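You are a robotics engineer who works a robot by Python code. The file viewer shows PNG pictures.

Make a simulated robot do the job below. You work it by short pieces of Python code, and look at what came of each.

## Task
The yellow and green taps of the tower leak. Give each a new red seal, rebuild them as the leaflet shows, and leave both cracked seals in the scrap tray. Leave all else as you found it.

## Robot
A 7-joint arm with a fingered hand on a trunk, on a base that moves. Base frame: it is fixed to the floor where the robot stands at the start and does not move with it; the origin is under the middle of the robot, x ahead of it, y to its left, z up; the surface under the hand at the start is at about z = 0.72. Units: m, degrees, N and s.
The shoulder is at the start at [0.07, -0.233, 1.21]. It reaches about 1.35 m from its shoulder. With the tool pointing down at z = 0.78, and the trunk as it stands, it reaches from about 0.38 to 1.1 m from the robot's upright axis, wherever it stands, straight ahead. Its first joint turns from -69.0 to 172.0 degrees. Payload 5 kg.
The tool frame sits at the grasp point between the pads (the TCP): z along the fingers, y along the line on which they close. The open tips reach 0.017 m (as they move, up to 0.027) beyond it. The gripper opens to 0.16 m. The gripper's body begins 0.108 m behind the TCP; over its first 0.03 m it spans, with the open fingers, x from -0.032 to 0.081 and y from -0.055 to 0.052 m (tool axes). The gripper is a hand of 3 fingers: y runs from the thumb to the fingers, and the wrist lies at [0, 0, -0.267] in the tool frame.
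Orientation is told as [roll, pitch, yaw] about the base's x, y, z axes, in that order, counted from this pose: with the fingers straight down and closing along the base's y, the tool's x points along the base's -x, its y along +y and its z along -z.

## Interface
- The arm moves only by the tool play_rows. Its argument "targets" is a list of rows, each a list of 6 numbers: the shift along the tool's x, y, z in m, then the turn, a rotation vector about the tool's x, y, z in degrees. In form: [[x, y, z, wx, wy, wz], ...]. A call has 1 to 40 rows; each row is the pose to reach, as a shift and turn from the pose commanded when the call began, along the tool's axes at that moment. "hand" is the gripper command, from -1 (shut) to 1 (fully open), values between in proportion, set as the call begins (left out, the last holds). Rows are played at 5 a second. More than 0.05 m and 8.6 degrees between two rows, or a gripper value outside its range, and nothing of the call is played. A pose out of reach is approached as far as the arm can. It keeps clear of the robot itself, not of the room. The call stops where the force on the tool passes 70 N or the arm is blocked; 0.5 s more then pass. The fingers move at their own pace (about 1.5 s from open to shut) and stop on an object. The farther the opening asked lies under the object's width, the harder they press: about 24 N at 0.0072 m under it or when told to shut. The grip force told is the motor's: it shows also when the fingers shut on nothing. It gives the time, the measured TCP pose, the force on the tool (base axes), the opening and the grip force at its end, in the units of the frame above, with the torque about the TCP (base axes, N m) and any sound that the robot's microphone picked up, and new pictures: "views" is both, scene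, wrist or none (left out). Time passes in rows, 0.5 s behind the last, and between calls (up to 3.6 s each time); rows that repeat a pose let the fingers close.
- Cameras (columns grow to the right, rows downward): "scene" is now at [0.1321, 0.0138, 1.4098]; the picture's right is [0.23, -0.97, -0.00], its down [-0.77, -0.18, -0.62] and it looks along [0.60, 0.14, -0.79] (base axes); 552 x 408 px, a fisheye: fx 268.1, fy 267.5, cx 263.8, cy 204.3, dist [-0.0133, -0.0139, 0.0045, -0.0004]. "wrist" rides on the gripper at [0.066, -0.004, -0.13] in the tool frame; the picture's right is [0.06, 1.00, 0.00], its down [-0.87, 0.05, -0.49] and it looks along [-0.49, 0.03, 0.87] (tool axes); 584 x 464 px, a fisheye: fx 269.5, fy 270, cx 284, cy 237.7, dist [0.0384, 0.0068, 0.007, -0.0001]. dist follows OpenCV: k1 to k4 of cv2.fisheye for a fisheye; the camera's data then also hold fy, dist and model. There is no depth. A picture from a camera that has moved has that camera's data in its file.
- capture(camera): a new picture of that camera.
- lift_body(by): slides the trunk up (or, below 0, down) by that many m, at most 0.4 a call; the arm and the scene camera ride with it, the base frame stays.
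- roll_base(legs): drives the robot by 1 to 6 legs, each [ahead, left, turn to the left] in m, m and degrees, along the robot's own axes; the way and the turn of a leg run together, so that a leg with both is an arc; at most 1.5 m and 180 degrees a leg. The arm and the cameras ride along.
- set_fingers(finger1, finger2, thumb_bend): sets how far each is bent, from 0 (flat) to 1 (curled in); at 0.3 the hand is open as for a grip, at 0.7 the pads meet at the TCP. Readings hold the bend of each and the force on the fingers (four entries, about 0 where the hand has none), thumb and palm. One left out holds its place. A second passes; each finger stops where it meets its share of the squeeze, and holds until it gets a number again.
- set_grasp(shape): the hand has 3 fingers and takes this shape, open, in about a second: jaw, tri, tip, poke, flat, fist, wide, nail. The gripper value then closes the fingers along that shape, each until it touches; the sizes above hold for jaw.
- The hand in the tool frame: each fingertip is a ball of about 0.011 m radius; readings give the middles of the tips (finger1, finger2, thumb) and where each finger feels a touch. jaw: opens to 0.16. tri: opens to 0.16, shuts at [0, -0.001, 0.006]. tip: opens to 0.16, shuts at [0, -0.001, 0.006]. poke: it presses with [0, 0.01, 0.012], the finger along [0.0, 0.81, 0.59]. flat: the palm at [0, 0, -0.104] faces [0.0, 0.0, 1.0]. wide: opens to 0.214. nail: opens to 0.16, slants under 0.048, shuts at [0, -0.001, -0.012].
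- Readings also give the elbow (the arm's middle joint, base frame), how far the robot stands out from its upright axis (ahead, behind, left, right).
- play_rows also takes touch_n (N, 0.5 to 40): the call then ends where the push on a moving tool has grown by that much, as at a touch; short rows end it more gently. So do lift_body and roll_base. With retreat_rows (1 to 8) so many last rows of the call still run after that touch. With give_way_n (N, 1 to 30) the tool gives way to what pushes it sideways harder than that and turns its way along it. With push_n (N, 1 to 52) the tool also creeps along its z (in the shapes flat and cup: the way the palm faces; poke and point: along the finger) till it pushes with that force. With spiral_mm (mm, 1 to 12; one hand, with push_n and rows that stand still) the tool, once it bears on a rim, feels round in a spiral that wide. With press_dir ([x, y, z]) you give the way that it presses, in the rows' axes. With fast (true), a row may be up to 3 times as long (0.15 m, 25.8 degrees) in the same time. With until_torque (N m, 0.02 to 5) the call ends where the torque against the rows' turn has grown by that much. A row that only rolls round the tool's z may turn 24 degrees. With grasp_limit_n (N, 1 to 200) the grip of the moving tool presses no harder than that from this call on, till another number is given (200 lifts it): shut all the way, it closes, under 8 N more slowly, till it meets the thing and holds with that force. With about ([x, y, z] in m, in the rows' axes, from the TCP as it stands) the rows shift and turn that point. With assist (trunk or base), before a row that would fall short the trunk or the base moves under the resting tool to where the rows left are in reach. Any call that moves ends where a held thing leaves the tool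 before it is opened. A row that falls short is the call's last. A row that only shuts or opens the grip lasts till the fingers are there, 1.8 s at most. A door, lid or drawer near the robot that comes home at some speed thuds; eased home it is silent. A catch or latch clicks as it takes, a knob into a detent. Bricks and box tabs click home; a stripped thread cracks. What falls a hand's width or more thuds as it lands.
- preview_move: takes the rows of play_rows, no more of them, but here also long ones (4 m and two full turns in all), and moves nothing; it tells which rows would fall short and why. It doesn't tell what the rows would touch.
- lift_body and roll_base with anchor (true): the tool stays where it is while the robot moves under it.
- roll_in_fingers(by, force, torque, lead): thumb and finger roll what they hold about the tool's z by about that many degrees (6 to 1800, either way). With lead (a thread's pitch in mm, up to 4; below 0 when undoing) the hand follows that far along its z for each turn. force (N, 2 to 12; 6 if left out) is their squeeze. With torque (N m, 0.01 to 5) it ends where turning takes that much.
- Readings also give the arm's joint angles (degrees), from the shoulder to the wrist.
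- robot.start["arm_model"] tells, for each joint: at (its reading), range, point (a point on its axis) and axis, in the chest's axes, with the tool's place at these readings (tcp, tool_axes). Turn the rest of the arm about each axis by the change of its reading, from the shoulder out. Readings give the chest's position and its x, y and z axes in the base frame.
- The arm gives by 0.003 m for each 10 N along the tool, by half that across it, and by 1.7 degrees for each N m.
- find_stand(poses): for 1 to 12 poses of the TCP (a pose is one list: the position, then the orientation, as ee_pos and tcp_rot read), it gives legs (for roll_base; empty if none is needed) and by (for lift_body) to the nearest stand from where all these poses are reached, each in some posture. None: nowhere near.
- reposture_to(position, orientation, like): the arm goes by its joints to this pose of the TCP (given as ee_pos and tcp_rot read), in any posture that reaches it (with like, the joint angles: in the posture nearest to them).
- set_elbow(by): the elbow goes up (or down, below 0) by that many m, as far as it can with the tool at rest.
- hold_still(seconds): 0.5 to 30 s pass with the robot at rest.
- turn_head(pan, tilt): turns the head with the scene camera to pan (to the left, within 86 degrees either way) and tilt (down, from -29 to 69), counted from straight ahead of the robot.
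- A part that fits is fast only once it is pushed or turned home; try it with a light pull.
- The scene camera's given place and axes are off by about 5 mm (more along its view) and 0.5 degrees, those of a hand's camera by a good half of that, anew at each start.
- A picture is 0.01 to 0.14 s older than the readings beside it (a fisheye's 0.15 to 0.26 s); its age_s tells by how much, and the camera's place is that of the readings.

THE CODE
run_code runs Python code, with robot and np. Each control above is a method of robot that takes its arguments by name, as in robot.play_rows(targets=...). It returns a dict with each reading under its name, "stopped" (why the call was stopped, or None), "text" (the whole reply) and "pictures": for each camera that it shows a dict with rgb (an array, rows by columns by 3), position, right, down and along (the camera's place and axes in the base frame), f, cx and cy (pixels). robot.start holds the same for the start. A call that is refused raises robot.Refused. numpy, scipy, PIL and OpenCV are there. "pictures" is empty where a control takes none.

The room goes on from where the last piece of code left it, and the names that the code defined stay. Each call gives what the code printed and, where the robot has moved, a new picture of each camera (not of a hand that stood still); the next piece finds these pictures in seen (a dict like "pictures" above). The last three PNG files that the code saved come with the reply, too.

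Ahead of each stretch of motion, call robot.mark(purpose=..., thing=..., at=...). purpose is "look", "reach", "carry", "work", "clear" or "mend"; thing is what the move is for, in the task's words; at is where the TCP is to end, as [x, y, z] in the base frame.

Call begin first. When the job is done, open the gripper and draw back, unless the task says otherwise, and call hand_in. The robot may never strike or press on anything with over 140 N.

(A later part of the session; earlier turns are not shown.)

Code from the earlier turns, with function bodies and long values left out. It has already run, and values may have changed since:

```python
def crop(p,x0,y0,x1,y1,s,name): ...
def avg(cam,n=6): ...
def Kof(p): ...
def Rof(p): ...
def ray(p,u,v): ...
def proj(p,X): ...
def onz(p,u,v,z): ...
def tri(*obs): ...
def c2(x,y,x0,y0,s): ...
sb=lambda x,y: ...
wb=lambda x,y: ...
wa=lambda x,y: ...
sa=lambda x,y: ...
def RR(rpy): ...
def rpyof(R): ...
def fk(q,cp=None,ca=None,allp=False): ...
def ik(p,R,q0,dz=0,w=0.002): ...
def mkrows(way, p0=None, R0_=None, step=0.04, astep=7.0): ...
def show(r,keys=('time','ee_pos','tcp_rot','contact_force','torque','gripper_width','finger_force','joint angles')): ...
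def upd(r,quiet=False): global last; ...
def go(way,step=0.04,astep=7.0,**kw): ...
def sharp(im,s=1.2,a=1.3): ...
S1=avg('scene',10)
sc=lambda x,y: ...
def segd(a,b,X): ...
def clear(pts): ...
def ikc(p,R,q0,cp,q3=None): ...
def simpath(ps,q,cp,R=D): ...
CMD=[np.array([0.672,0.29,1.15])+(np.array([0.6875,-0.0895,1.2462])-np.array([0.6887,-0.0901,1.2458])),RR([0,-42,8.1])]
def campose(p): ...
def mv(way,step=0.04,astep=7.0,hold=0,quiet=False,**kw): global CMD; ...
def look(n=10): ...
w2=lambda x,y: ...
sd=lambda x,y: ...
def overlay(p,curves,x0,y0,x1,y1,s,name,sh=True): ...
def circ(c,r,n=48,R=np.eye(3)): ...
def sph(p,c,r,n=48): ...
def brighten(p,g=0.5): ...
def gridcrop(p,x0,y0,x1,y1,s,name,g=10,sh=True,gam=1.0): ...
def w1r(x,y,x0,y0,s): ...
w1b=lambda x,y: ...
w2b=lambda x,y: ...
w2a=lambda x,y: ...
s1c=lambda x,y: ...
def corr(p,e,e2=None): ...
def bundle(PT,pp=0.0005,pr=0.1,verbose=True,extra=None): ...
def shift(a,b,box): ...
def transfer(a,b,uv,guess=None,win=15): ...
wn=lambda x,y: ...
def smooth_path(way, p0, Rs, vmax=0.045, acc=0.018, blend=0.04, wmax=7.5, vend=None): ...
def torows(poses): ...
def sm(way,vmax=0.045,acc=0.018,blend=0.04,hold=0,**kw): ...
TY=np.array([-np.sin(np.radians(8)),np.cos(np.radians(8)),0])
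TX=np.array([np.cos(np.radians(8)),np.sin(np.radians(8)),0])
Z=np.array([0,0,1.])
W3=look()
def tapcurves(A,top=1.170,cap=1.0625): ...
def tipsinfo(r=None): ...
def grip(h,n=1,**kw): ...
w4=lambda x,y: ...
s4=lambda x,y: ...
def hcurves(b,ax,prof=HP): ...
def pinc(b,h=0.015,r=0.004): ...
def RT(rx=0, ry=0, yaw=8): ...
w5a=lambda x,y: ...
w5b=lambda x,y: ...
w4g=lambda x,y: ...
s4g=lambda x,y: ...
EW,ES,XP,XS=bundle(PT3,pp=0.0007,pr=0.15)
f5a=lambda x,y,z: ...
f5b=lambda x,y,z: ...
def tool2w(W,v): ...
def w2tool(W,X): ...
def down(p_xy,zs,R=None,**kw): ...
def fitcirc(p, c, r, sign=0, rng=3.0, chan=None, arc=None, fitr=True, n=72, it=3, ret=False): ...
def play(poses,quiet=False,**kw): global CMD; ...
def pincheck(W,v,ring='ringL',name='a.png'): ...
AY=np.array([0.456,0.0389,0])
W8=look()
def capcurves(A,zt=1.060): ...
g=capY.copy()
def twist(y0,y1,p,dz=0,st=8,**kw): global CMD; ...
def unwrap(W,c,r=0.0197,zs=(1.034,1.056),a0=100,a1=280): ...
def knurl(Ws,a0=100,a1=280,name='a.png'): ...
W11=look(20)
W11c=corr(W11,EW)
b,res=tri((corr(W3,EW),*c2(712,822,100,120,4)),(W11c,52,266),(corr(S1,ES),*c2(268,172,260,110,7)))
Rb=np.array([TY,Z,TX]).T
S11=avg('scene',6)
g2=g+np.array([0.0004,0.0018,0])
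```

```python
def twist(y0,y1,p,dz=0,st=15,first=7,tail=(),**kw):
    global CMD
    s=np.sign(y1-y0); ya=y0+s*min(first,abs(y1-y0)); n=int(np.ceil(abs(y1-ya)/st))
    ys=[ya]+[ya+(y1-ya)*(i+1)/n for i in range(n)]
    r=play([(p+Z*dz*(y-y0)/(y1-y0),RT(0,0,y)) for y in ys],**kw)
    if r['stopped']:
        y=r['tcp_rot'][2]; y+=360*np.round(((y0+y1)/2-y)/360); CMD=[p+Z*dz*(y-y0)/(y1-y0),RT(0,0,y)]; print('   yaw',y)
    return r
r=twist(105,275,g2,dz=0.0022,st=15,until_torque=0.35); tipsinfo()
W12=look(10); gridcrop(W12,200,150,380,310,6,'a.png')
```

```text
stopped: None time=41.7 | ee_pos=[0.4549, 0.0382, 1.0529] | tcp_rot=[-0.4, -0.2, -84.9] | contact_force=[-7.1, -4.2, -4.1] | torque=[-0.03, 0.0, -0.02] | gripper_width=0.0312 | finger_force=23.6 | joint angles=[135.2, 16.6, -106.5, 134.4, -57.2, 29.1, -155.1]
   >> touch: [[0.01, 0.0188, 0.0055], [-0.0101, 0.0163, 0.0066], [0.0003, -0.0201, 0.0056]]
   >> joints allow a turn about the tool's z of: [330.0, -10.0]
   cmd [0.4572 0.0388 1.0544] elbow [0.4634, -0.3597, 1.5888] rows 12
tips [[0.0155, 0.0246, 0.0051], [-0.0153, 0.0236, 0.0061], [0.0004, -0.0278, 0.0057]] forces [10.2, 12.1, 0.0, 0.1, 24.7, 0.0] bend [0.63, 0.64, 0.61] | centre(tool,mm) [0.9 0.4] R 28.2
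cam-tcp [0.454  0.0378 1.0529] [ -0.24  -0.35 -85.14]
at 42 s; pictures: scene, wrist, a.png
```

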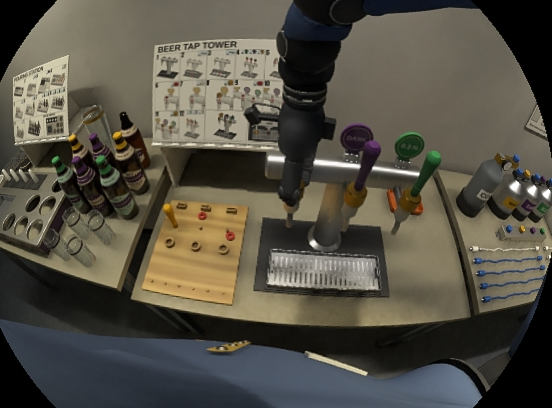

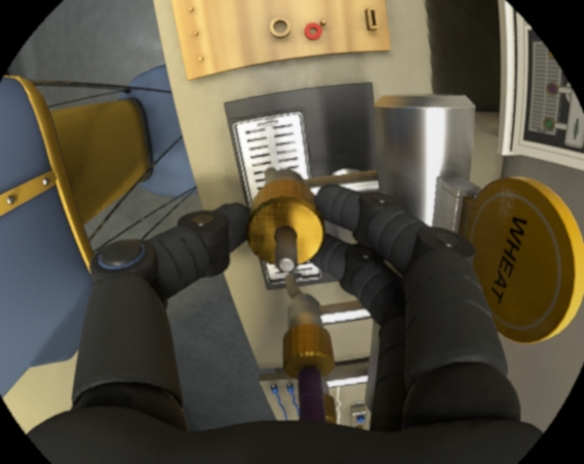

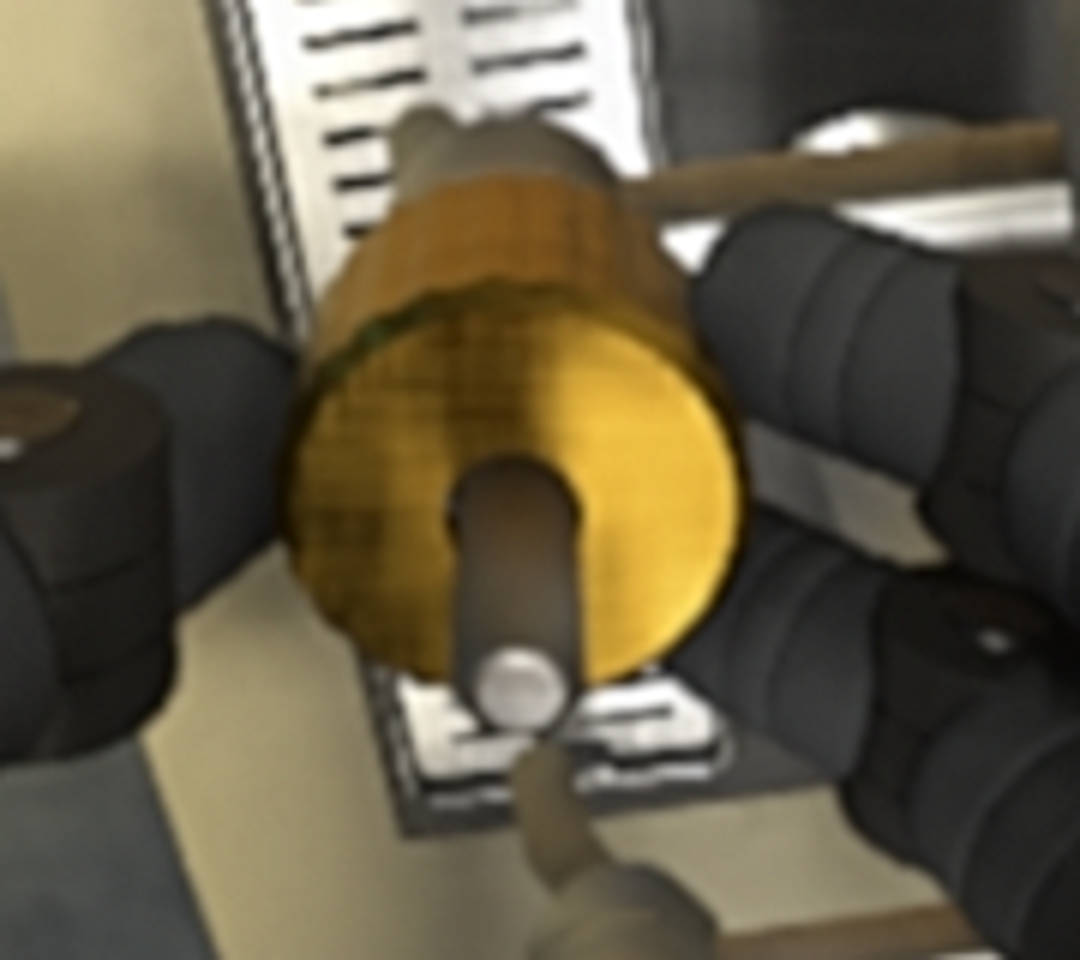

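```python
p1=CMD[0]+np.array([-0.0015,-0.001,0]); R1=CMD[1]
r=play([(p1+Z*d,R1) for d in (0.0005,0.002,0.004,0.006,0.008)],touch_n=7); tipsinfo()
W13=look(6); gridcrop(W13,200,150,380,310,6,'a.png')
```

```text
stopped: stopped in row 4: the force on the tool changed by as much as was asked; the commanded pose now lies on the row's line, as far along as the tool got time=42.9 | ee_pos=[0.4535, 0.0375, 1.0523] | tcp_rot=[0.0, -0.2, -85.2] | contact_force=[-0.9, -1.7, 0.6] | torque=[-0.01, -0.02, 0.04] | gripper_width=0.0312 | finger_force=24.3 | joint angles=[135.2, 16.7, -106.3, 134.7, -57.3, 28.8, -154.7]
   >> touch: [[0.0106, 0.0189, 0.0057], [-0.0114, 0.0179, 0.0059], [0.001, -0.0193, 0.0037]]
   >> joints allow a turn about the tool's z of: [320.0, -10.0]
   >> stopped in row 4: the force on the tool changed by as much as was asked; the commanded pose now lies on the row's line, as far along as the tool got
   cmd [0.4557 0.0378 1.0549] elbow [0.4634, -0.3597, 1.5888] rows 5
tips [[0.0155, 0.0246, 0.0051], [-0.0153, 0.0236, 0.0061], [-0.0001, -0.0278, 0.0045]] forces [12.7, 13.8, 0.1, 0.0, 21.9, 0.0] bend [0.63, 0.63, 0.62] | centre(tool,mm) [0.9 0.4] R 28.3
cam-tcp [0.4539 0.0394 1.0504] [ -0.05  -0.25 -85.27]
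at 43 s; pictures: scene, wrist, a.png
```

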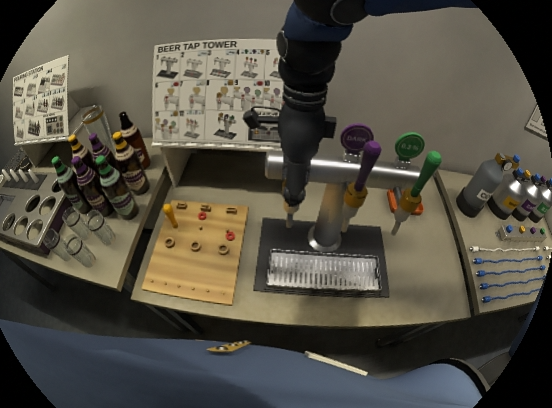

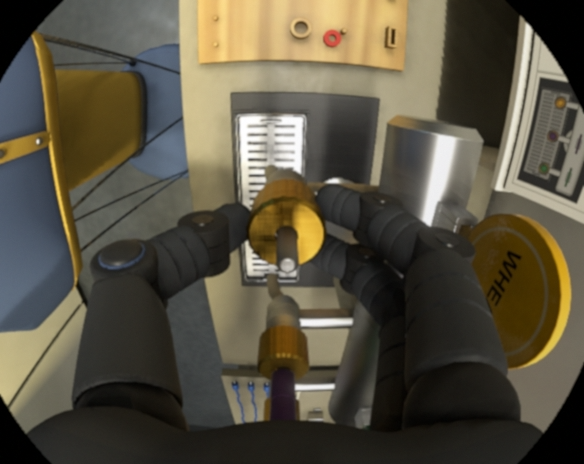

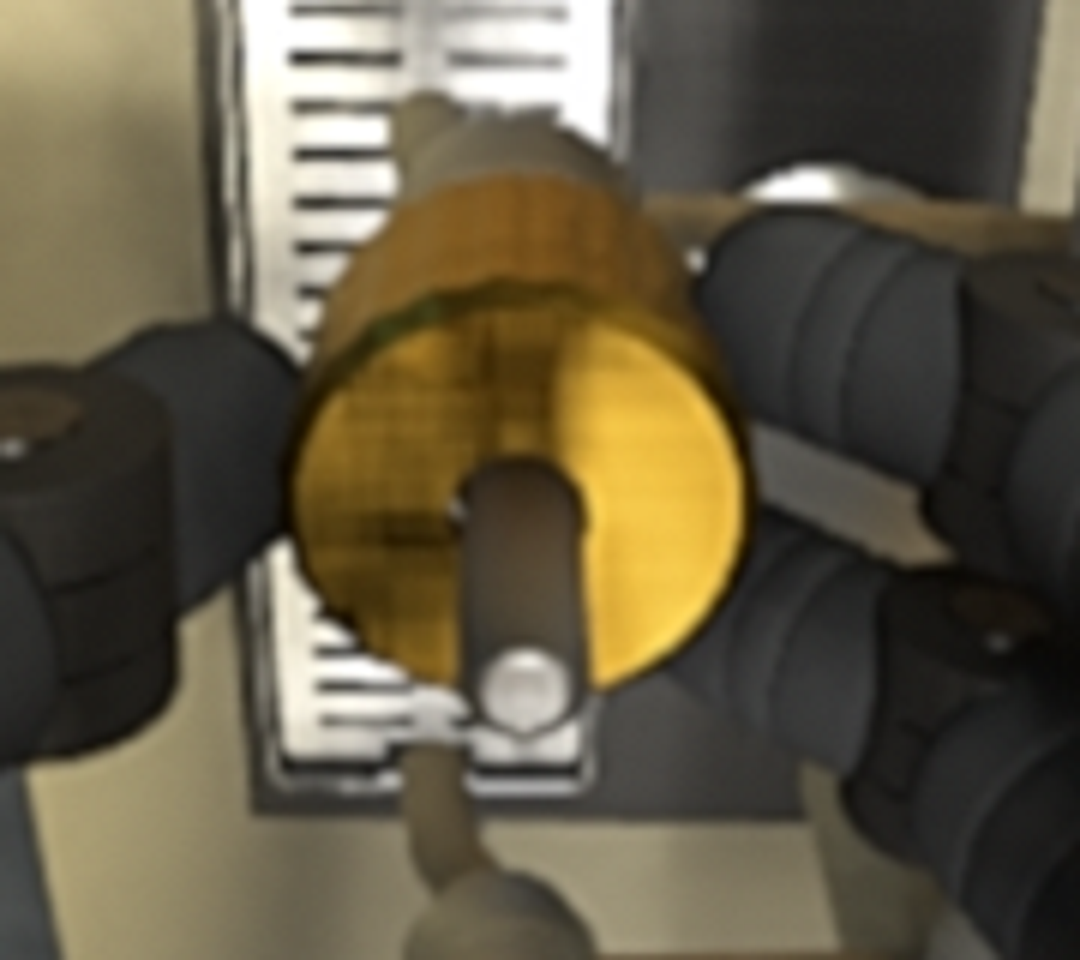

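```python
CMD[0][2]=1.0535
gY=np.array([0.4565,0.0385,1.0525])
def rewind(y0,y1,p,op=0.044,st=22):
    s=np.sign(y1-y0); ya=y0+s*3; n=int(np.ceil(abs(y1-ya-s*6)/st))
    ys=[y0,y0,ya]+[ya+(y1-ya-s*6)*(i+1)/n for i in range(n)]+[y1]
    return play([(p,RT(0,0,y)) for y in ys],hand=op/0.08-1)
try:
    r=rewind(275,-40,gY)
except robot.Refused as e: print(e)
tipsinfo()
```

```text
stopped: None time=47.0 | ee_pos=[0.4551, 0.0391, 1.0515] | tcp_rot=[-0.2, -0.1, -40.1] | contact_force=[-0.2, -0.1, 0.8] | torque=[0.01, -0.03, 0.02] | gripper_width=0.0431 | finger_force=0.0 | joint angles=[127.0, 18.1, -97.8, 134.3, -67.6, 27.7, 159.4]
   >> joints allow a turn about the tool's z of: [10.0, -330.0]
   cmd [0.4565 0.0385 1.0525] elbow [0.5115, -0.3721, 1.5352] rows 18
tips [[0.0152, 0.0323, 0.006], [-0.0145, 0.0329, 0.0069], [-0.0002, -0.0346, 0.0046]] forces [0.1, 0.0, 0.1, 0.1, 0.0, 0.0] bend [0.59, 0.59, 0.59] | centre(tool,mm) [-0.3  0.6] R 35.2
at 47 s; pictures: scene, wrist
```

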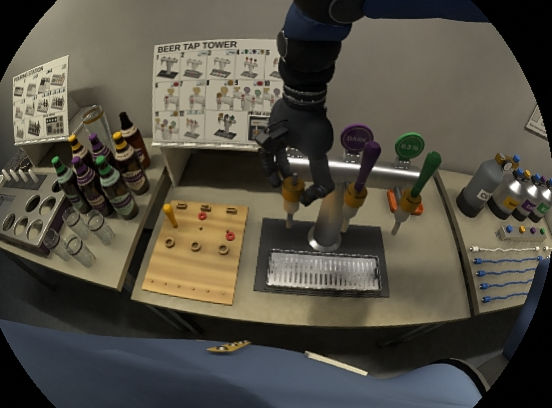

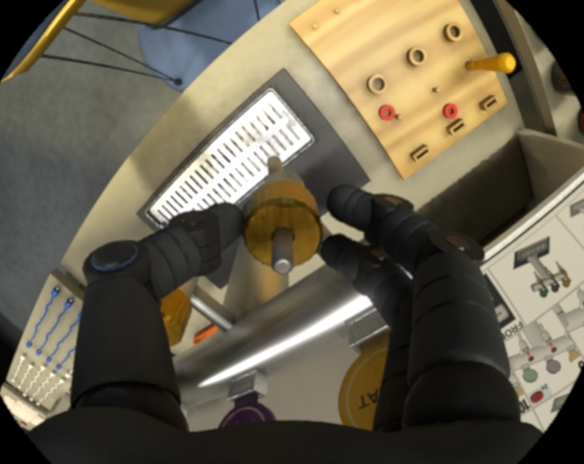

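```python
ECC=np.array([0.0003,0.0012,0])
def axpose(A,z,yaw,ecc=ECC):
    R=RT(0,0,yaw); return (np.array([A[0],A[1],z])-R@ecc,R)
def twist(A,z0,y0,y1,pitch=0.002,st=15,first=7,pre=0.0,**kw):
    global CMD
    s=np.sign(y1-y0); ya=y0+s*min(first,abs(y1-y0)); n=int(np.ceil(abs(y1-ya)/st))
    ys=[ya]+[ya+(y1-ya)*(i+1)/n for i in range(n)]
    zf=lambda y:z0+pre+pitch*(y-y0)/360
    r=play([axpose(A,zf(y),y) for y in ys],**kw)
    if r['stopped']:
        y=r['tcp_rot'][2]; y+=360*np.round(((y0+y1)/2-y)/360); CMD=list(axpose(A,zf(y),y)); print('   yaw',y)
    return r
AYc=np.array([0.4562,0.0386,0])
r=play([axpose(AYc,1.0525,-40)]*3,hand=-1,grasp_limit_n=22); tipsinfo()
r=twist(AYc,1.0525,-40,98,pre=0.002,until_torque=0.35); tipsinfo()
```

```text
stopped: None time=48.1 | ee_pos=[0.454, 0.0372, 1.0528] | tcp_rot=[-0.2, -0.1, -39.9] | contact_force=[-1.9, -1.2, -1.0] | torque=[0.05, 0.0, -0.02] | gripper_width=0.0313 | finger_force=15.2 | joint angles=[127.0, 18.2, -97.8, 134.4, -67.6, 27.7, 159.1]
   >> mean force: [-0.19, -0.22, 0.46]
   >> touch: [[0.0114, 0.0185, 0.0066], [-0.0103, 0.0178, 0.0058], [-0.0005, -0.0193, 0.0046]]
   >> joints allow a turn about the tool's z of: [10.0, -330.0]
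   cmd [0.4557 0.0375 1.0525] elbow [0.5056, -0.3747, 1.5315] rows 3
tips [[0.0148, 0.0259, 0.0064], [-0.0154, 0.0236, 0.0064], [-0.0007, -0.0289, 0.005]] forces [5.2, 5.4, 0.1, 0.0, 12.0, 0.0] bend [0.62, 0.63, 0.62] | centre(tool,mm) [1.6 0. ] R 29.0
stopped: None time=50.5 | ee_pos=[0.4569, 0.0399, 1.0525] | tcp_rot=[-0.1, -0.2, 98.4] | contact_force=[-1.4, 5.0, -6.4] | torque=[0.04, 0.07, -0.07] | gripper_width=0.0304 | finger_force=21.8 | joint angles=[130.3, 17.9, -101.1, 134.3, -63.4, 28.1, 21.0]
   >> touch: [[0.0115, 0.0188, 0.0063], [-0.011, 0.0178, 0.0071], [-0.0003, -0.0194, 0.0054]]
   >> joints allow a turn about the tool's z of: [150.0, -190.0]
   cmd [0.4573 0.0391 1.0553] elbow [0.4935, -0.3705, 1.555] rows 10
tips [[0.0148, 0.0259, 0.0064], [-0.015, 0.024, 0.0076], [-0.0008, -0.0286, 0.0052]] forces [9.7, 12.1, 0.0, 0.0, 18.7, 0.0] bend [0.62, 0.63, 0.62] | centre(tool,mm) [1.5 0.2] R 28.9
at 51 s; pictures: scene, wrist
```

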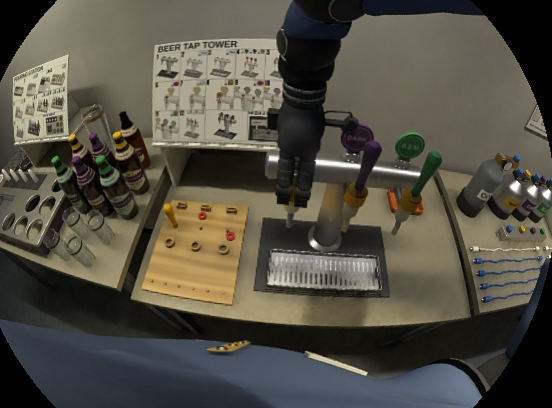

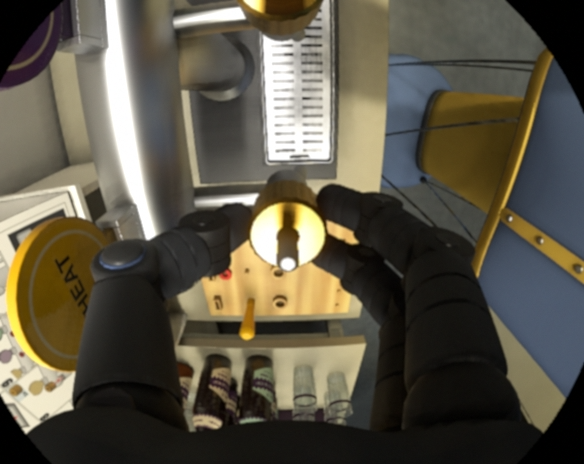

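```python
r=twist(AYc,CMD[0][2],98,188,until_torque=0.35); tipsinfo()
if r['contact_force'][2]<-3:
    r=twist(AYc,CMD[0][2],188,275,until_torque=0.35); tipsinfo()
W14=look(6); gridcrop(W14,200,150,380,310,6,'a.png')
```

```text
stopped: None time=52.4 | ee_pos=[0.4538, 0.0402, 1.0546] | tcp_rot=[-0.2, 0.1, -171.5] | contact_force=[-6.0, 4.1, -5.7] | torque=[-0.01, 0.02, -0.05] | gripper_width=0.0305 | finger_force=21.7 | joint angles=[132.9, 17.3, -103.6, 134.6, -60.2, 28.5, -68.5]
   >> touch: [[0.0117, 0.0177, 0.006], [-0.0103, 0.0178, 0.0057], [-0.0009, -0.019, 0.0052]]
   >> joints allow a turn about the tool's z of: [240.0, -100.0]
   cmd [0.4557 0.0397 1.0558] elbow [0.4757, -0.367, 1.5741] rows 7
tips [[0.0148, 0.0259, 0.0064], [-0.0147, 0.0249, 0.0062], [-0.0008, -0.0286, 0.0052]] forces [9.2, 10.6, 0.1, 0.0, 22.1, 0.0] bend [0.63, 0.63, 0.62] | centre(tool,mm) [0.9 0.4] R 29.0
stopped: None time=54.1 | ee_pos=[0.453, 0.0379, 1.0547] | tcp_rot=[-0.3, -0.1, -84.7] | contact_force=[-3.0, -0.5, -4.4] | torque=[-0.01, -0.02, -0.04] | gripper_width=0.0302 | finger_force=22.1 | joint angles=[135.0, 17.0, -105.9, 134.6, -57.6, 29.2, -155.4]
   >> touch: [[0.0121, 0.0183, 0.0059], [-0.0102, 0.0173, 0.0061], [-0.0017, -0.0195, 0.005]]
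   >> joints allow a turn about the tool's z of: [320.0, -10.0]
   cmd [0.455  0.0382 1.0562] elbow [0.468, -0.3634, 1.5876] rows 7
tips [[0.0147, 0.025, 0.0056], [-0.0147, 0.0249, 0.0062], [-0.0008, -0.0286, 0.0052]] forces [10.5, 10.1, 0.1, 0.0, 22.3, 0.0] bend [0.63, 0.63, 0.62] | centre(tool,mm) [0.1 0.2] R 28.8
cam-tcp [0.4528 0.0378 1.0533] [ -0.36  -0.21 -84.77]
at 54 s; pictures: scene, wrist, a.png
```

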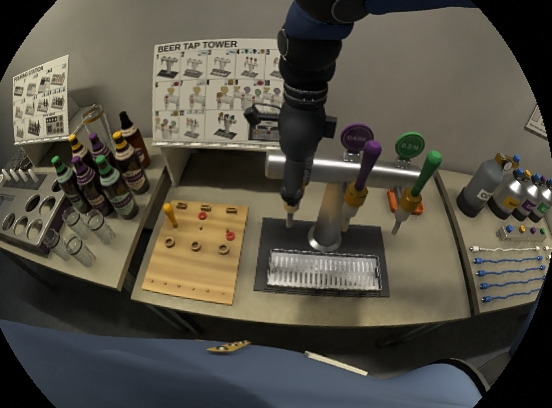

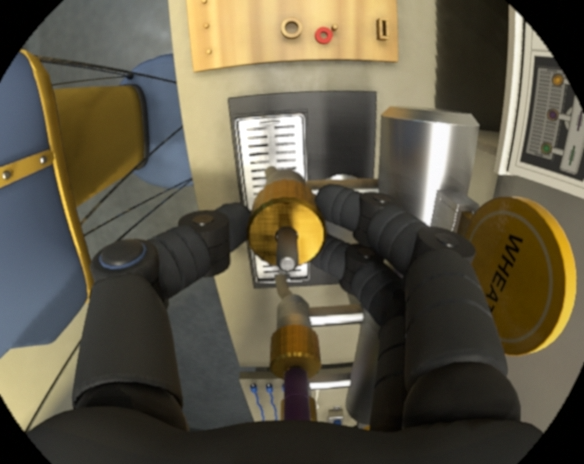

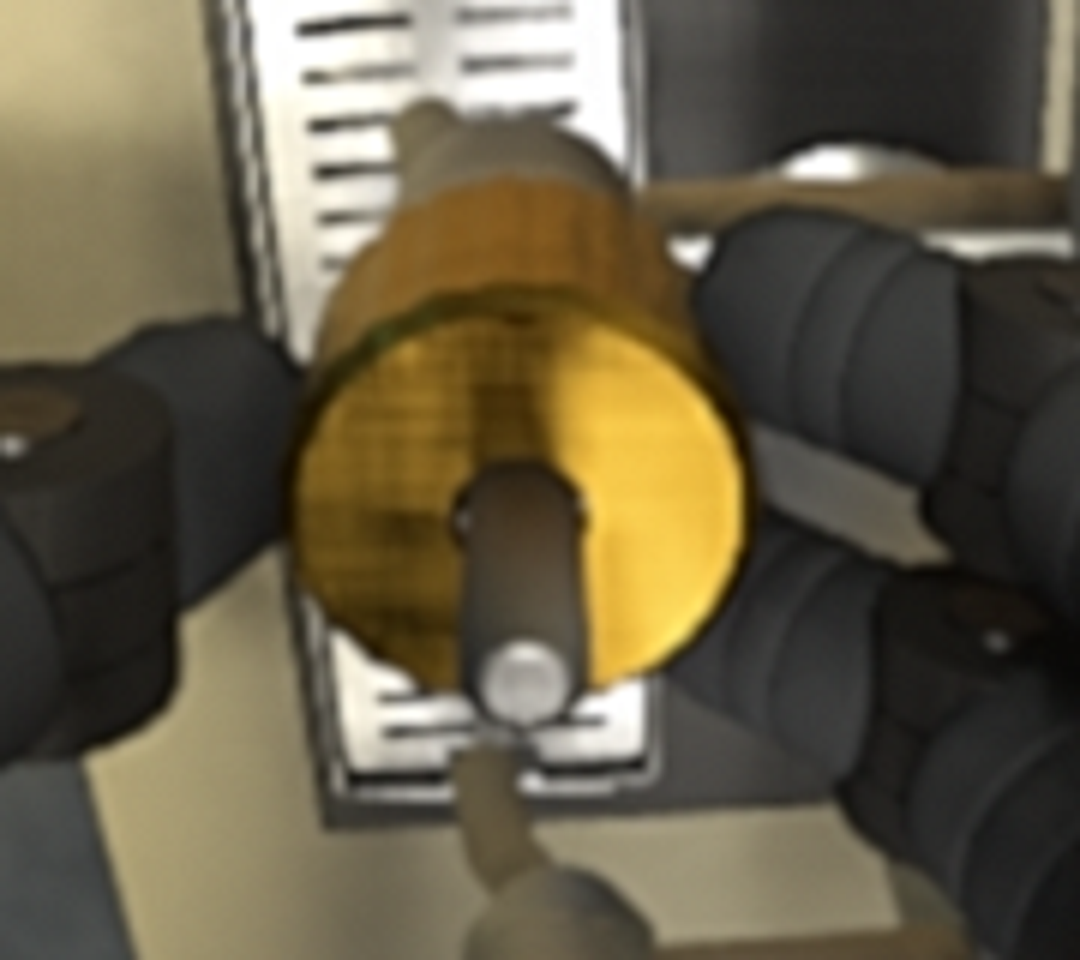

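```python
p1=CMD[0].copy(); R1=CMD[1]
r=play([(p1+Z*d,R1) for d in (0.002,0.004,0.006)],touch_n=5); tipsinfo()
```

```text
stopped: stopped in row 2: the force on the tool changed by as much as was asked; the commanded pose now lies on the row's line, as far along as the tool got time=55.1 | ee_pos=[0.4528, 0.038, 1.0545] | tcp_rot=[-0.3, -0.1, -84.7] | contact_force=[1.0, -1.8, -1.4] | torque=[-0.05, 0.01, -0.02] | gripper_width=0.0302 | finger_force=22.4 | joint angles=[134.9, 16.9, -105.8, 134.6, -57.7, 29.2, -155.3]
   >> touch: [[0.0122, 0.0177, 0.0056], [-0.0113, 0.0182, 0.006], [-0.0011, -0.0183, 0.0049]]
   >> joints allow a turn about the tool's z of: [320.0, -10.0]
   >> stopped in row 2: the force on the tool changed by as much as was asked; the commanded pose now lies on the row's line, as far along as the tool got
   cmd [0.455  0.0382 1.0562] elbow [0.4655, -0.3623, 1.588] rows 3
tips [[0.015, 0.0261, 0.006], [-0.0147, 0.0249, 0.0062], [-0.0008, -0.0286, 0.0052]] forces [11.0, 11.5, 0.0, 0.0, 20.5, 0.0] bend [0.63, 0.63, 0.62] | centre(tool,mm) [1.2 0.5] R 29.1
at 55 s; pictures: scene, wrist
```

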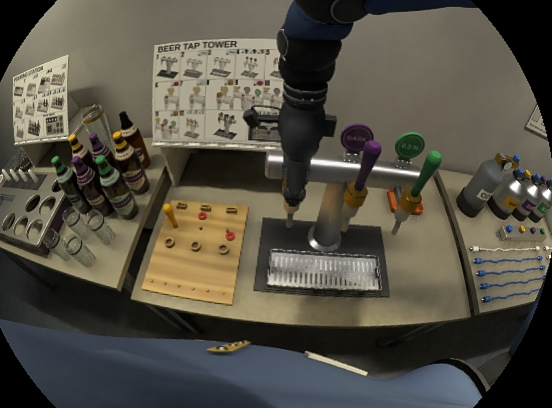

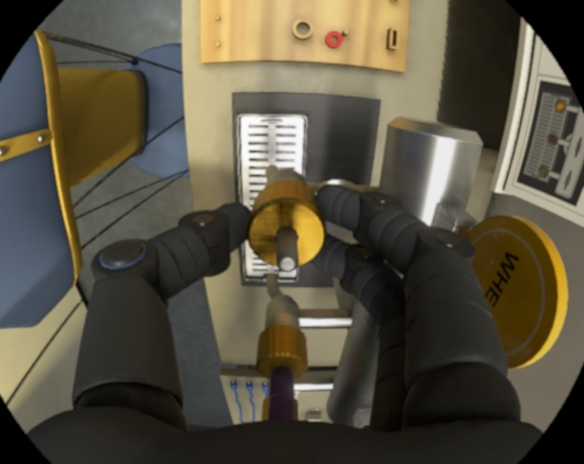

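```python
CMD[0][2]=1.0552
def rewind(A,z,y0,y1,op=0.044,st=22):
    s=np.sign(y1-y0); ya=y0+s*3; n=int(np.ceil(abs(y1-ya-s*6)/st))
    ys=[y0,ya]+[ya+(y1-ya-s*6)*(i+1)/n for i in range(n)]+[y1]
    return play([axpose(A,z,y) for y in ys],hand=op/0.08-1,quiet=True)
AYc=np.array([0.4560,0.0387,0])
r=rewind(AYc,1.054,275,-40)
r=play([axpose(AYc,1.054,-40)]*3,hand=-1,grasp_limit_n=22,quiet=True); tipsinfo()
r=twist(AYc,1.054,-40,53,pre=0.0022,until_torque=0.35); tipsinfo()
for y0,y1 in ((53,125),(125,200),(200,275)):
    if r['contact_force'][2]>-2.8: break
    r=twist(AYc,CMD[0][2],y0,y1,until_torque=0.35)
W15=look(6); gridcrop(W15,200,150,380,310,6,'a.png')
```

```text
tips [[0.015, 0.0253, 0.0065], [-0.0147, 0.0247, 0.0061], [-0.0003, -0.028, 0.0046]] forces [6.0, 7.8, 0.0, 0.0, 14.9, 0.1] bend [0.63, 0.63, 0.62] | centre(tool,mm) [0.6 0.6] R 28.6
stopped: None time=62.5 | ee_pos=[0.4569, 0.0369, 1.0535] | tcp_rot=[0.3, 0.3, 53.4] | contact_force=[-0.6, 1.8, -5.8] | torque=[0.04, 0.07, -0.05] | gripper_width=0.0299 | finger_force=22.0 | joint angles=[128.9, 18.3, -99.5, 134.2, -65.3, 28.3, 65.8]
   >> touch: [[0.0106, 0.0188, 0.0067], [-0.0118, 0.018, 0.0073], [0.0013, -0.0191, 0.0053]]
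   >> joints allow a turn about the tool's z of: [100.0, -240.0]
   cmd [0.4571 0.0382 1.0567] elbow [0.4967, -0.3742, 1.5418] rows 7
tips [[0.015, 0.0253, 0.0065], [-0.0153, 0.0248, 0.0069], [-0.0003, -0.028, 0.0046]] forces [8.9, 12.1, 0.0, 0.0, 18.5, 0.0] bend [0.63, 0.63, 0.62] | centre(tool,mm) [0.3 0.7] R 28.7
stopped: None time=64.0 | ee_pos=[0.4554, 0.0397, 1.0532] | tcp_rot=[0.0, 0.0, 124.9] | contact_force=[0.2, -1.5, -8.2] | torque=[-0.06, 0.04, -0.02] | gripper_width=0.0294 | finger_force=22.3 | joint angles=[130.9, 17.7, -101.5, 134.3, -62.8, 28.3, -5.5]
   >> touch: [[0.0115, 0.0196, 0.0066], [-0.0124, 0.0175, 0.007], [0.001, -0.0189, 0.0048]]
   >> joints allow a turn about the tool's z of: [180.0, -160.0]
   cmd [0.4568 0.0396 1.0571] elbow [0.4869, -0.3701, 1.5588] rows 6
stopped: None time=65.6 | ee_pos=[0.4541, 0.0401, 1.0534] | tcp_rot=[0.3, -0.2, -159.7] | contact_force=[-0.4, 1.5, -8.9] | torque=[-0.04, -0.05, -0.06] | gripper_width=0.0295 | finger_force=22.0 | joint angles=[132.8, 17.1, -103.5, 134.4, -60.5, 28.9, -80.4]
   >> touch: [[0.0111, 0.019, 0.0062], [-0.0121, 0.0182, 0.007], [0.0012, -0.0187, 0.0046]]
   >> joints allow a turn about the tool's z of: [250.0, -90.0]
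   cmd [0.4553 0.0397 1.0575] elbow [0.4753, -0.3614, 1.5721] rows 6
stopped: None time=67.3 | ee_pos=[0.454, 0.0385, 1.0535] | tcp_rot=[0.0, 0.0, -84.6] | contact_force=[-4.9, 0.7, -6.6] | torque=[0.02, 0.04, -0.02] | gripper_width=0.0295 | finger_force=22.2 | joint angles=[135.0, 16.9, -105.9, 134.7, -57.6, 28.8, -155.3]
   >> touch: [[0.0108, 0.0182, 0.0056], [-0.0117, 0.0166, 0.0079], [0.0011, -0.0184, 0.004]]
   >> joints allow a turn about the tool's z of: [320.0, -10.0]
   cmd [0.4548 0.0383 1.058 ] elbow [0.4631, -0.3619, 1.5873] rows 6
cam-tcp [0.4534 0.04   1.0534] [  0.1   -0.09 -84.76]
at 67 s; pictures: scene, wrist, a.png
```

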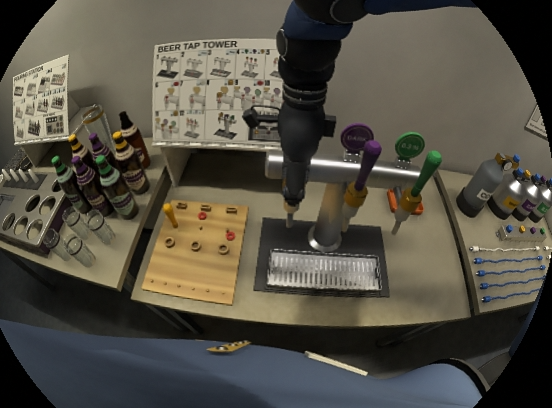

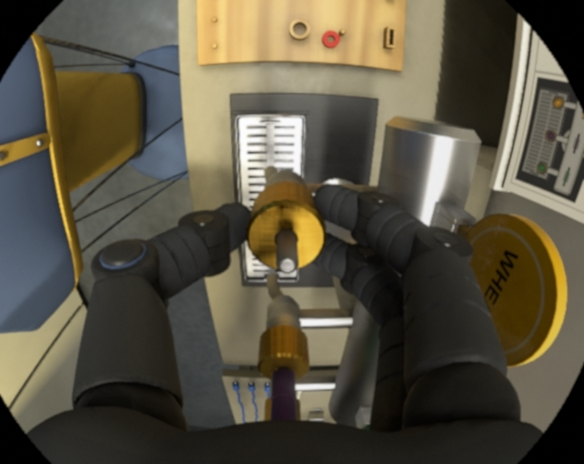

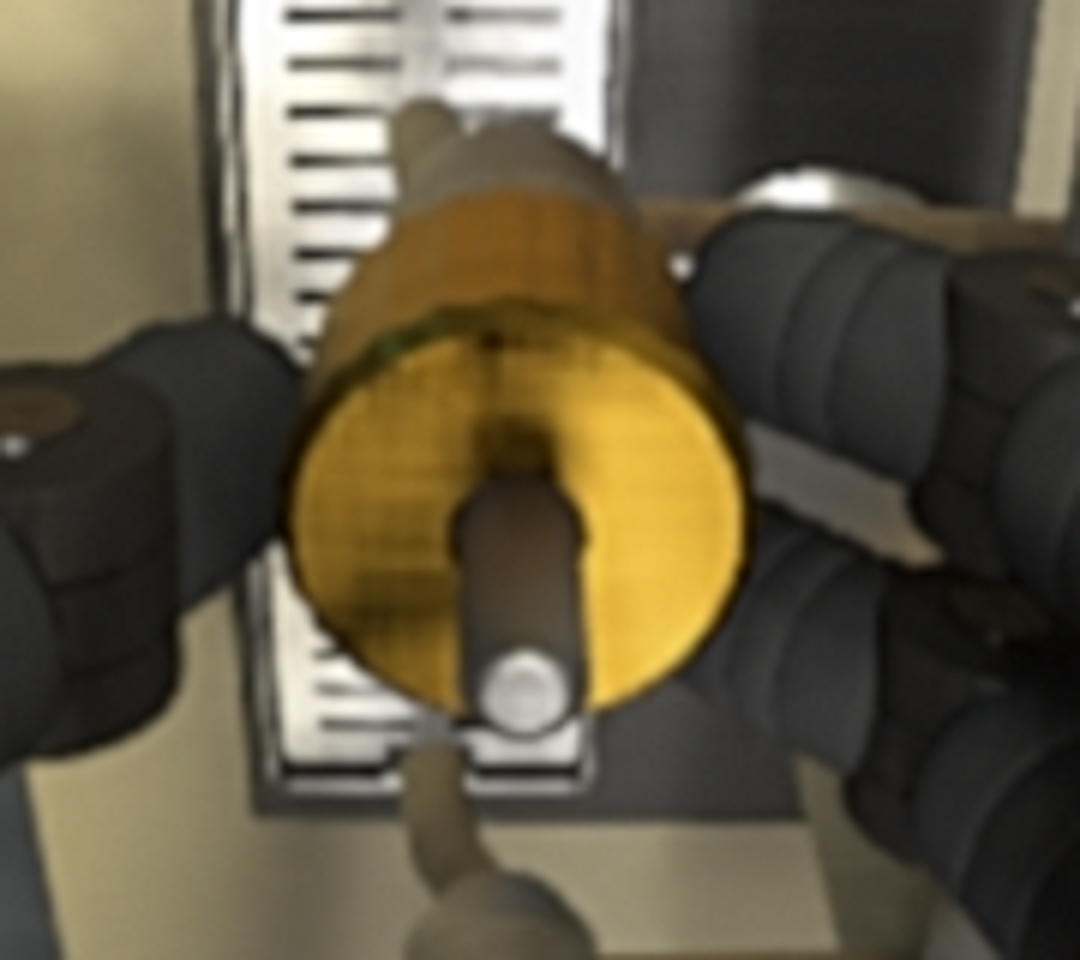

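```python
def stroke_off(A,z,y0=275,ya=-40,yb=275):
    r=rewind(A,z,y0,ya)
    r=play([axpose(A,z,ya)]*3,hand=-1,grasp_limit_n=20,quiet=True); tipsinfo()
    ym=(ya+yb)/2
    r=twist(A,z,ya,ym,pitch=0.0015,st=20,pre=0.002,until_torque=0.35)
    if r['contact_force'][2]<-2.8: r=twist(A,CMD[0][2],ym,yb,pitch=0.0015,st=20,until_torque=0.35)
    return r
CMD[0][2]=1.057
r=stroke_off(AYc,1.0555)
W16=look(6); gridcrop(W16,200,150,380,310,6,'a.png')
```

```text
tips [[0.015, 0.0265, 0.0061], [-0.0147, 0.0239, 0.0058], [0.0002, -0.0294, 0.0043]] forces [5.7, 4.3, 0.0, 0.0, 10.2, 0.0] bend [0.63, 0.63, 0.61] | centre(tool,mm) [ 2.4 -0.1] R 29.4
stopped: None time=74.9 | ee_pos=[0.4557, 0.0398, 1.0555] | tcp_rot=[0.3, -0.2, 117.9] | contact_force=[-5.4, 3.1, -4.2] | torque=[0.02, 0.06, -0.06] | gripper_width=0.031 | finger_force=19.8 | joint angles=[130.8, 17.9, -101.4, 134.1, -63.0, 28.9, 1.2]
   >> touch: [[0.0124, 0.0186, 0.0062], [-0.0101, 0.0178, 0.0057], [-0.0003, -0.0198, 0.0051]]
   >> joints allow a turn about the tool's z of: [170.0, -170.0]
   cmd [0.4569 0.0395 1.0582] elbow [0.4923, -0.3712, 1.5594] rows 9
stopped: None time=77.2 | ee_pos=[0.455, 0.0387, 1.058] | tcp_rot=[-0.2, -0.2, -84.5] | contact_force=[-0.6, -0.2, -0.8] | torque=[0.01, 0.01, -0.01] | gripper_width=0.0311 | finger_force=20.3 | joint angles=[135.4, 17.1, -105.8, 134.4, -57.7, 29.6, -155.6]
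   >> touch: [[0.0133, 0.018, 0.0065], [-0.0098, 0.0184, 0.0061], [-0.001, -0.0196, 0.0058]]
   >> joints allow a turn about the tool's z of: [320.0, -10.0]
   cmd [0.4548 0.0383 1.0588] elbow [0.4601, -0.3609, 1.5875] rows 9
cam-tcp [0.4539 0.0386 1.0563] [ -0.07  -0.1  -84.7 ]
at 77 s; pictures: scene, wrist, a.png
```

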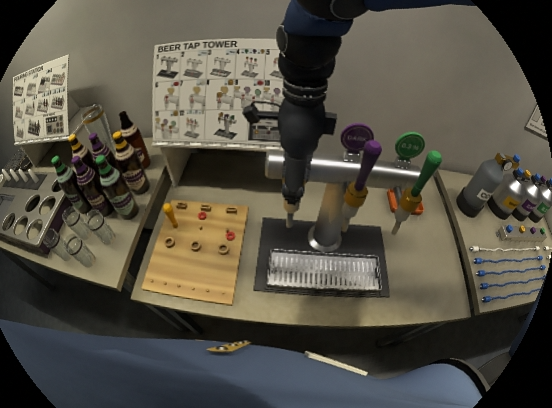

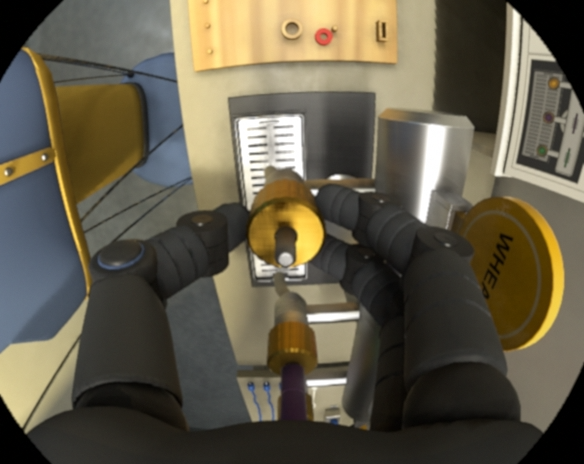

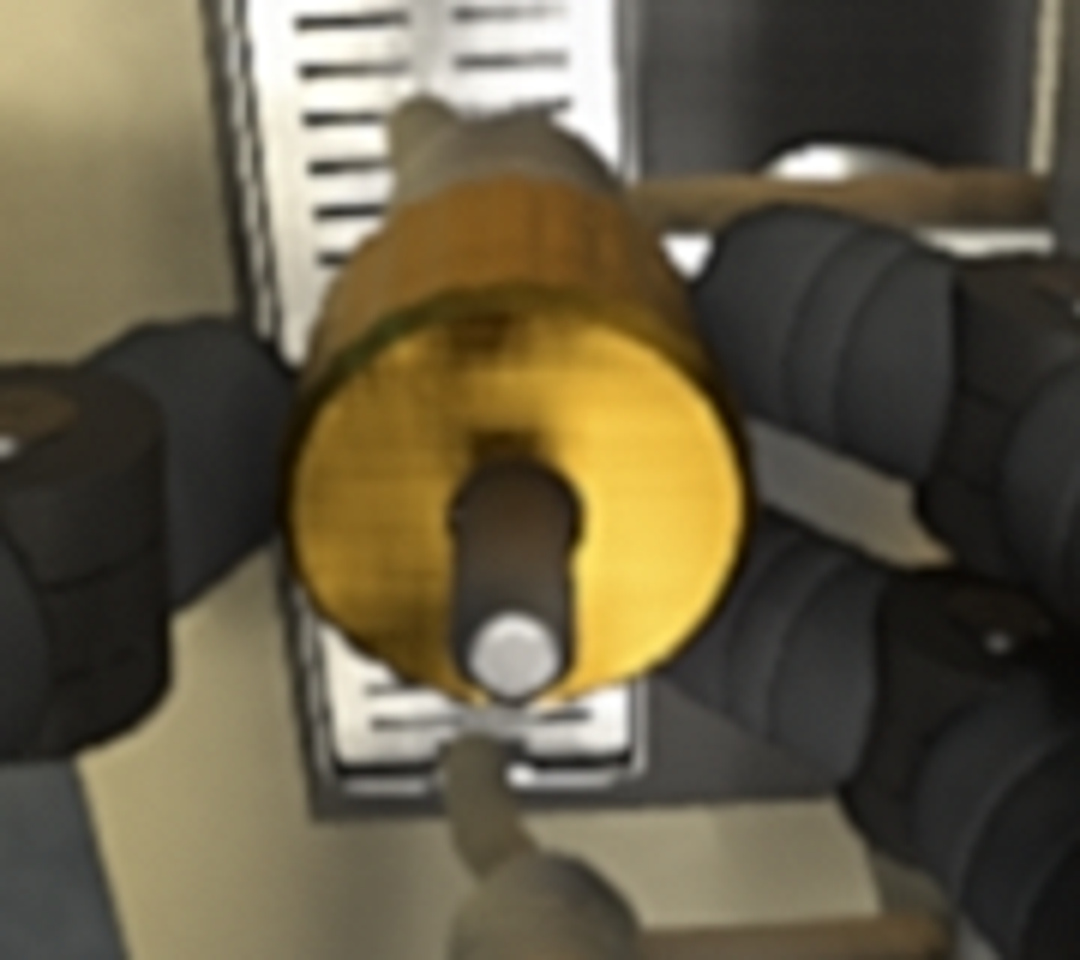

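```python
p1=CMD[0].copy(); R1=CMD[1]; G_Yc=dict(cmd=p1.copy(),W=W16)
robot.mark(purpose='carry',thing='brass cap of the yellow tap',at=list(p1+0.066*Z))
r=play([(p1+Z*d,R1) for d in np.r_[0.003,np.arange(0.008,0.064,0.005),0.066]],touch_n=8); tipsinfo()
W17=look(12); gridcrop(W17,200,130,380,310,6,'a.png'); S17=avg('scene',8); gridcrop(S17,255,120,335,240,8,'b.png')
```

```text
stopped: None time=80.5 | ee_pos=[0.4556, 0.0391, 1.1244] | tcp_rot=[-0.1, -0.1, -84.9] | contact_force=[0.1, -0.1, -0.7] | torque=[-0.04, 0.01, 0.02] | gripper_width=0.0311 | finger_force=20.1 | joint angles=[140.1, 19.0, -102.9, 131.7, -59.4, 37.5, -157.5]
   >> touch: [[0.013, 0.0183, 0.0061], [-0.0102, 0.0181, 0.0048], [-0.0012, -0.0203, 0.0047]]
   >> joints allow a turn about the tool's z of: [330.0, -10.0]
   cmd [0.4548 0.0383 1.1248] elbow [0.4247, -0.3807, 1.6152] rows 14
tips [[0.0145, 0.0253, 0.0058], [-0.0147, 0.0239, 0.0058], [0.0002, -0.0289, 0.0056]] forces [10.8, 8.7, 0.0, 0.0, 18.3, 0.0] bend [0.63, 0.64, 0.61] | centre(tool,mm) [ 1.1 -0.1] R 28.8
cam-tcp [0.4538 0.0394 1.1221] [ -0.23  -0.08 -84.94]
at 80 s; pictures: scene, wrist, a.png, b.png
```

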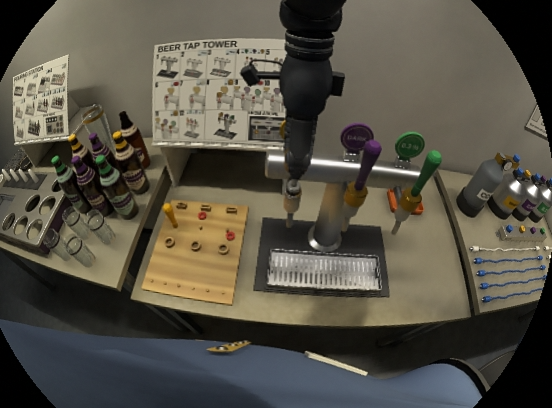

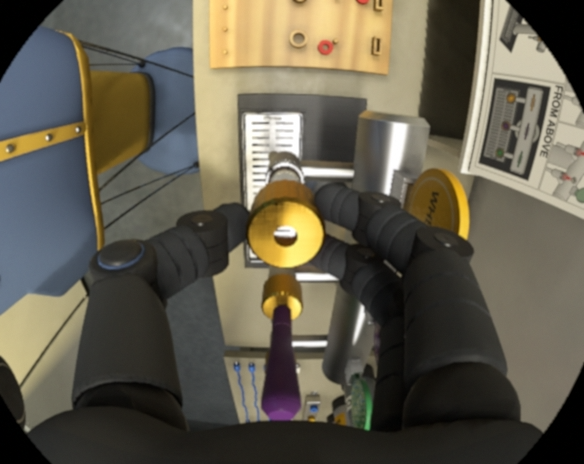

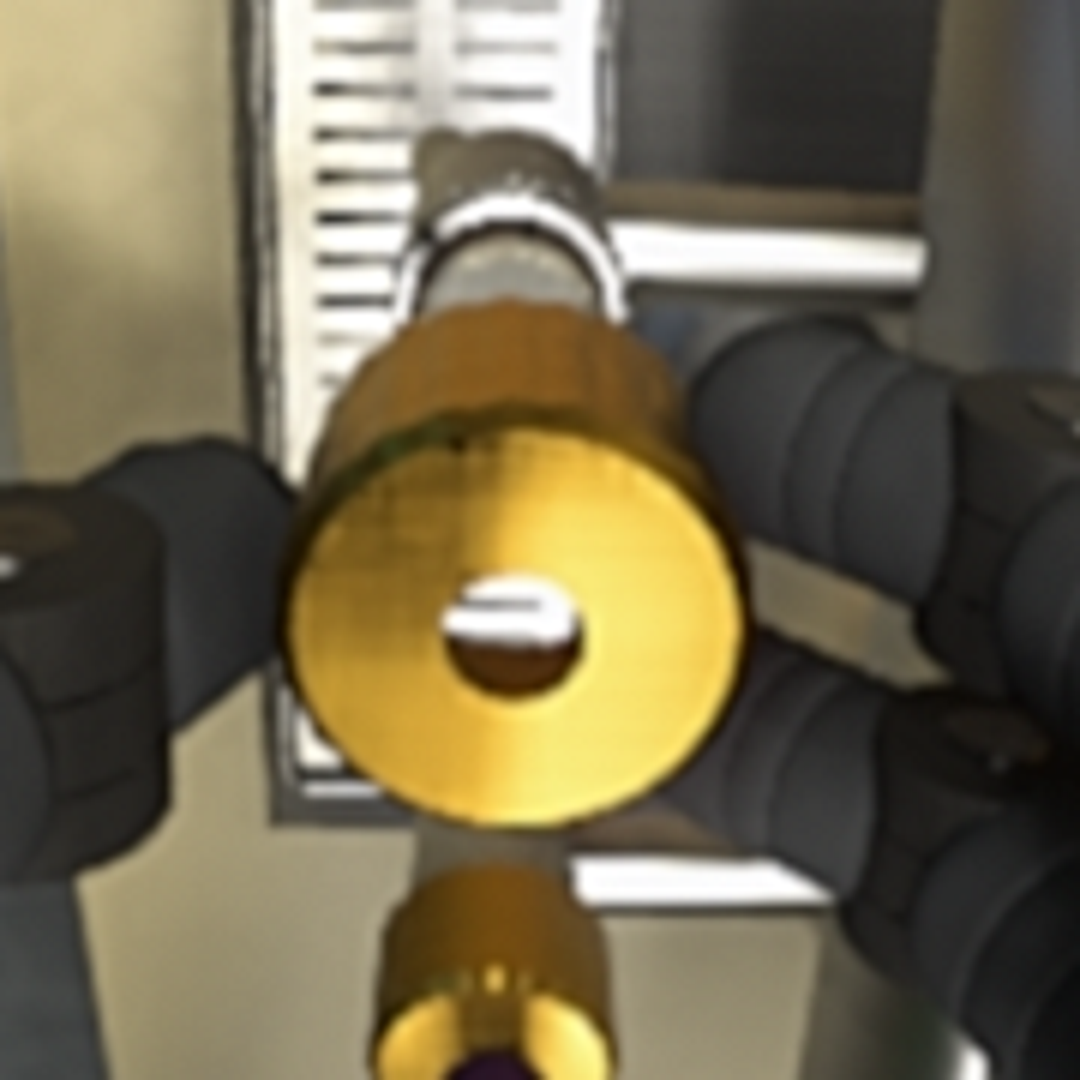

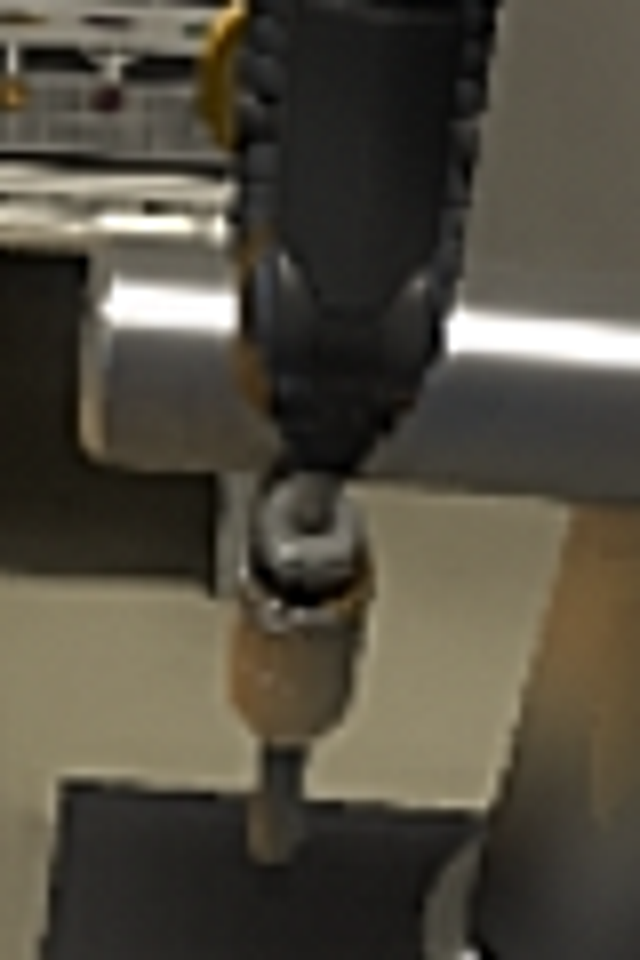

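```python
PC=np.array([0.378,0.305,0])
robot.mark(purpose='carry',thing='brass cap of the yellow tap',at=[PC[0],PC[1],0.756])
r=sm([(np.array([0.415,0.21,1.115]),RT(0,0,230),0.08),(PC+0.88*Z,RT(0,0,165),0.05),(PC+0.772*Z,RT(0,0,140))])
r=down(PC,np.arange(0.768,0.747,-0.003),touch_n=3); tipsinfo()
W18=look(6); gridcrop(W18,200,130,380,310,5,'a.png')
```

```text
stopped: None time=85.2 | ee_pos=[0.3773, 0.3064, 0.7713] | tcp_rot=[0.3, 0.2, 140.3] | contact_force=[-0.8, 0.4, -1.8] | torque=[-0.02, 0.02, 0.0] | gripper_width=0.0311 | finger_force=20.2 | joint angles=[106.5, -19.8, -110.5, 113.1, -60.5, 4.5, -9.1]
   >> touch: [[0.013, 0.0181, 0.0062], [-0.0092, 0.0168, 0.0057], [-0.0016, -0.0208, 0.004]]
   >> joints allow a turn about the tool's z of: [180.0, -160.0]
   cmd [0.378 0.305 0.772] elbow [0.5699, -0.0095, 1.3406] rows 21
stopped: stopped in row 8: the force on the tool changed by as much as was asked; the commanded pose now lies on the row's line, as far along as the tool got time=87.3 | ee_pos=[0.3773, 0.3062, 0.7525] | tcp_rot=[0.3, 0.2, 139.8] | contact_force=[0.0, 0.6, -1.8] | torque=[0.0, -0.03, 0.0] | gripper_width=0.0311 | finger_force=20.6 | joint angles=[105.0, -20.2, -112.0, 112.3, -60.1, 3.2, -9.2]
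   >> touch: [[0.0135, 0.0181, 0.005], [-0.0105, 0.0171, 0.0066], [-0.0005, -0.0196, 0.0044]]
   >> joints allow a turn about the tool's z of: [180.0, -160.0]
   >> stopped in row 8: the force on the tool changed by as much as was asked; the commanded pose now lies on the row's line, as far along as the tool got
   cmd [0.378  0.305  0.7525] elbow [0.5728, -0.0046, 1.3309] rows 8
tips [[0.0145, 0.0253, 0.0058], [-0.0147, 0.0239, 0.0058], [0.0002, -0.0289, 0.0056]] forces [11.7, 8.4, 0.0, 0.1, 18.6, 0.0] bend [0.63, 0.64, 0.61] | centre(tool,mm) [ 1.1 -0.1] R 28.8
cam-tcp [0.3792 0.3065 0.7512] [  0.22   0.02 139.72]
at 87 s; pictures: scene, wrist, a.png
```

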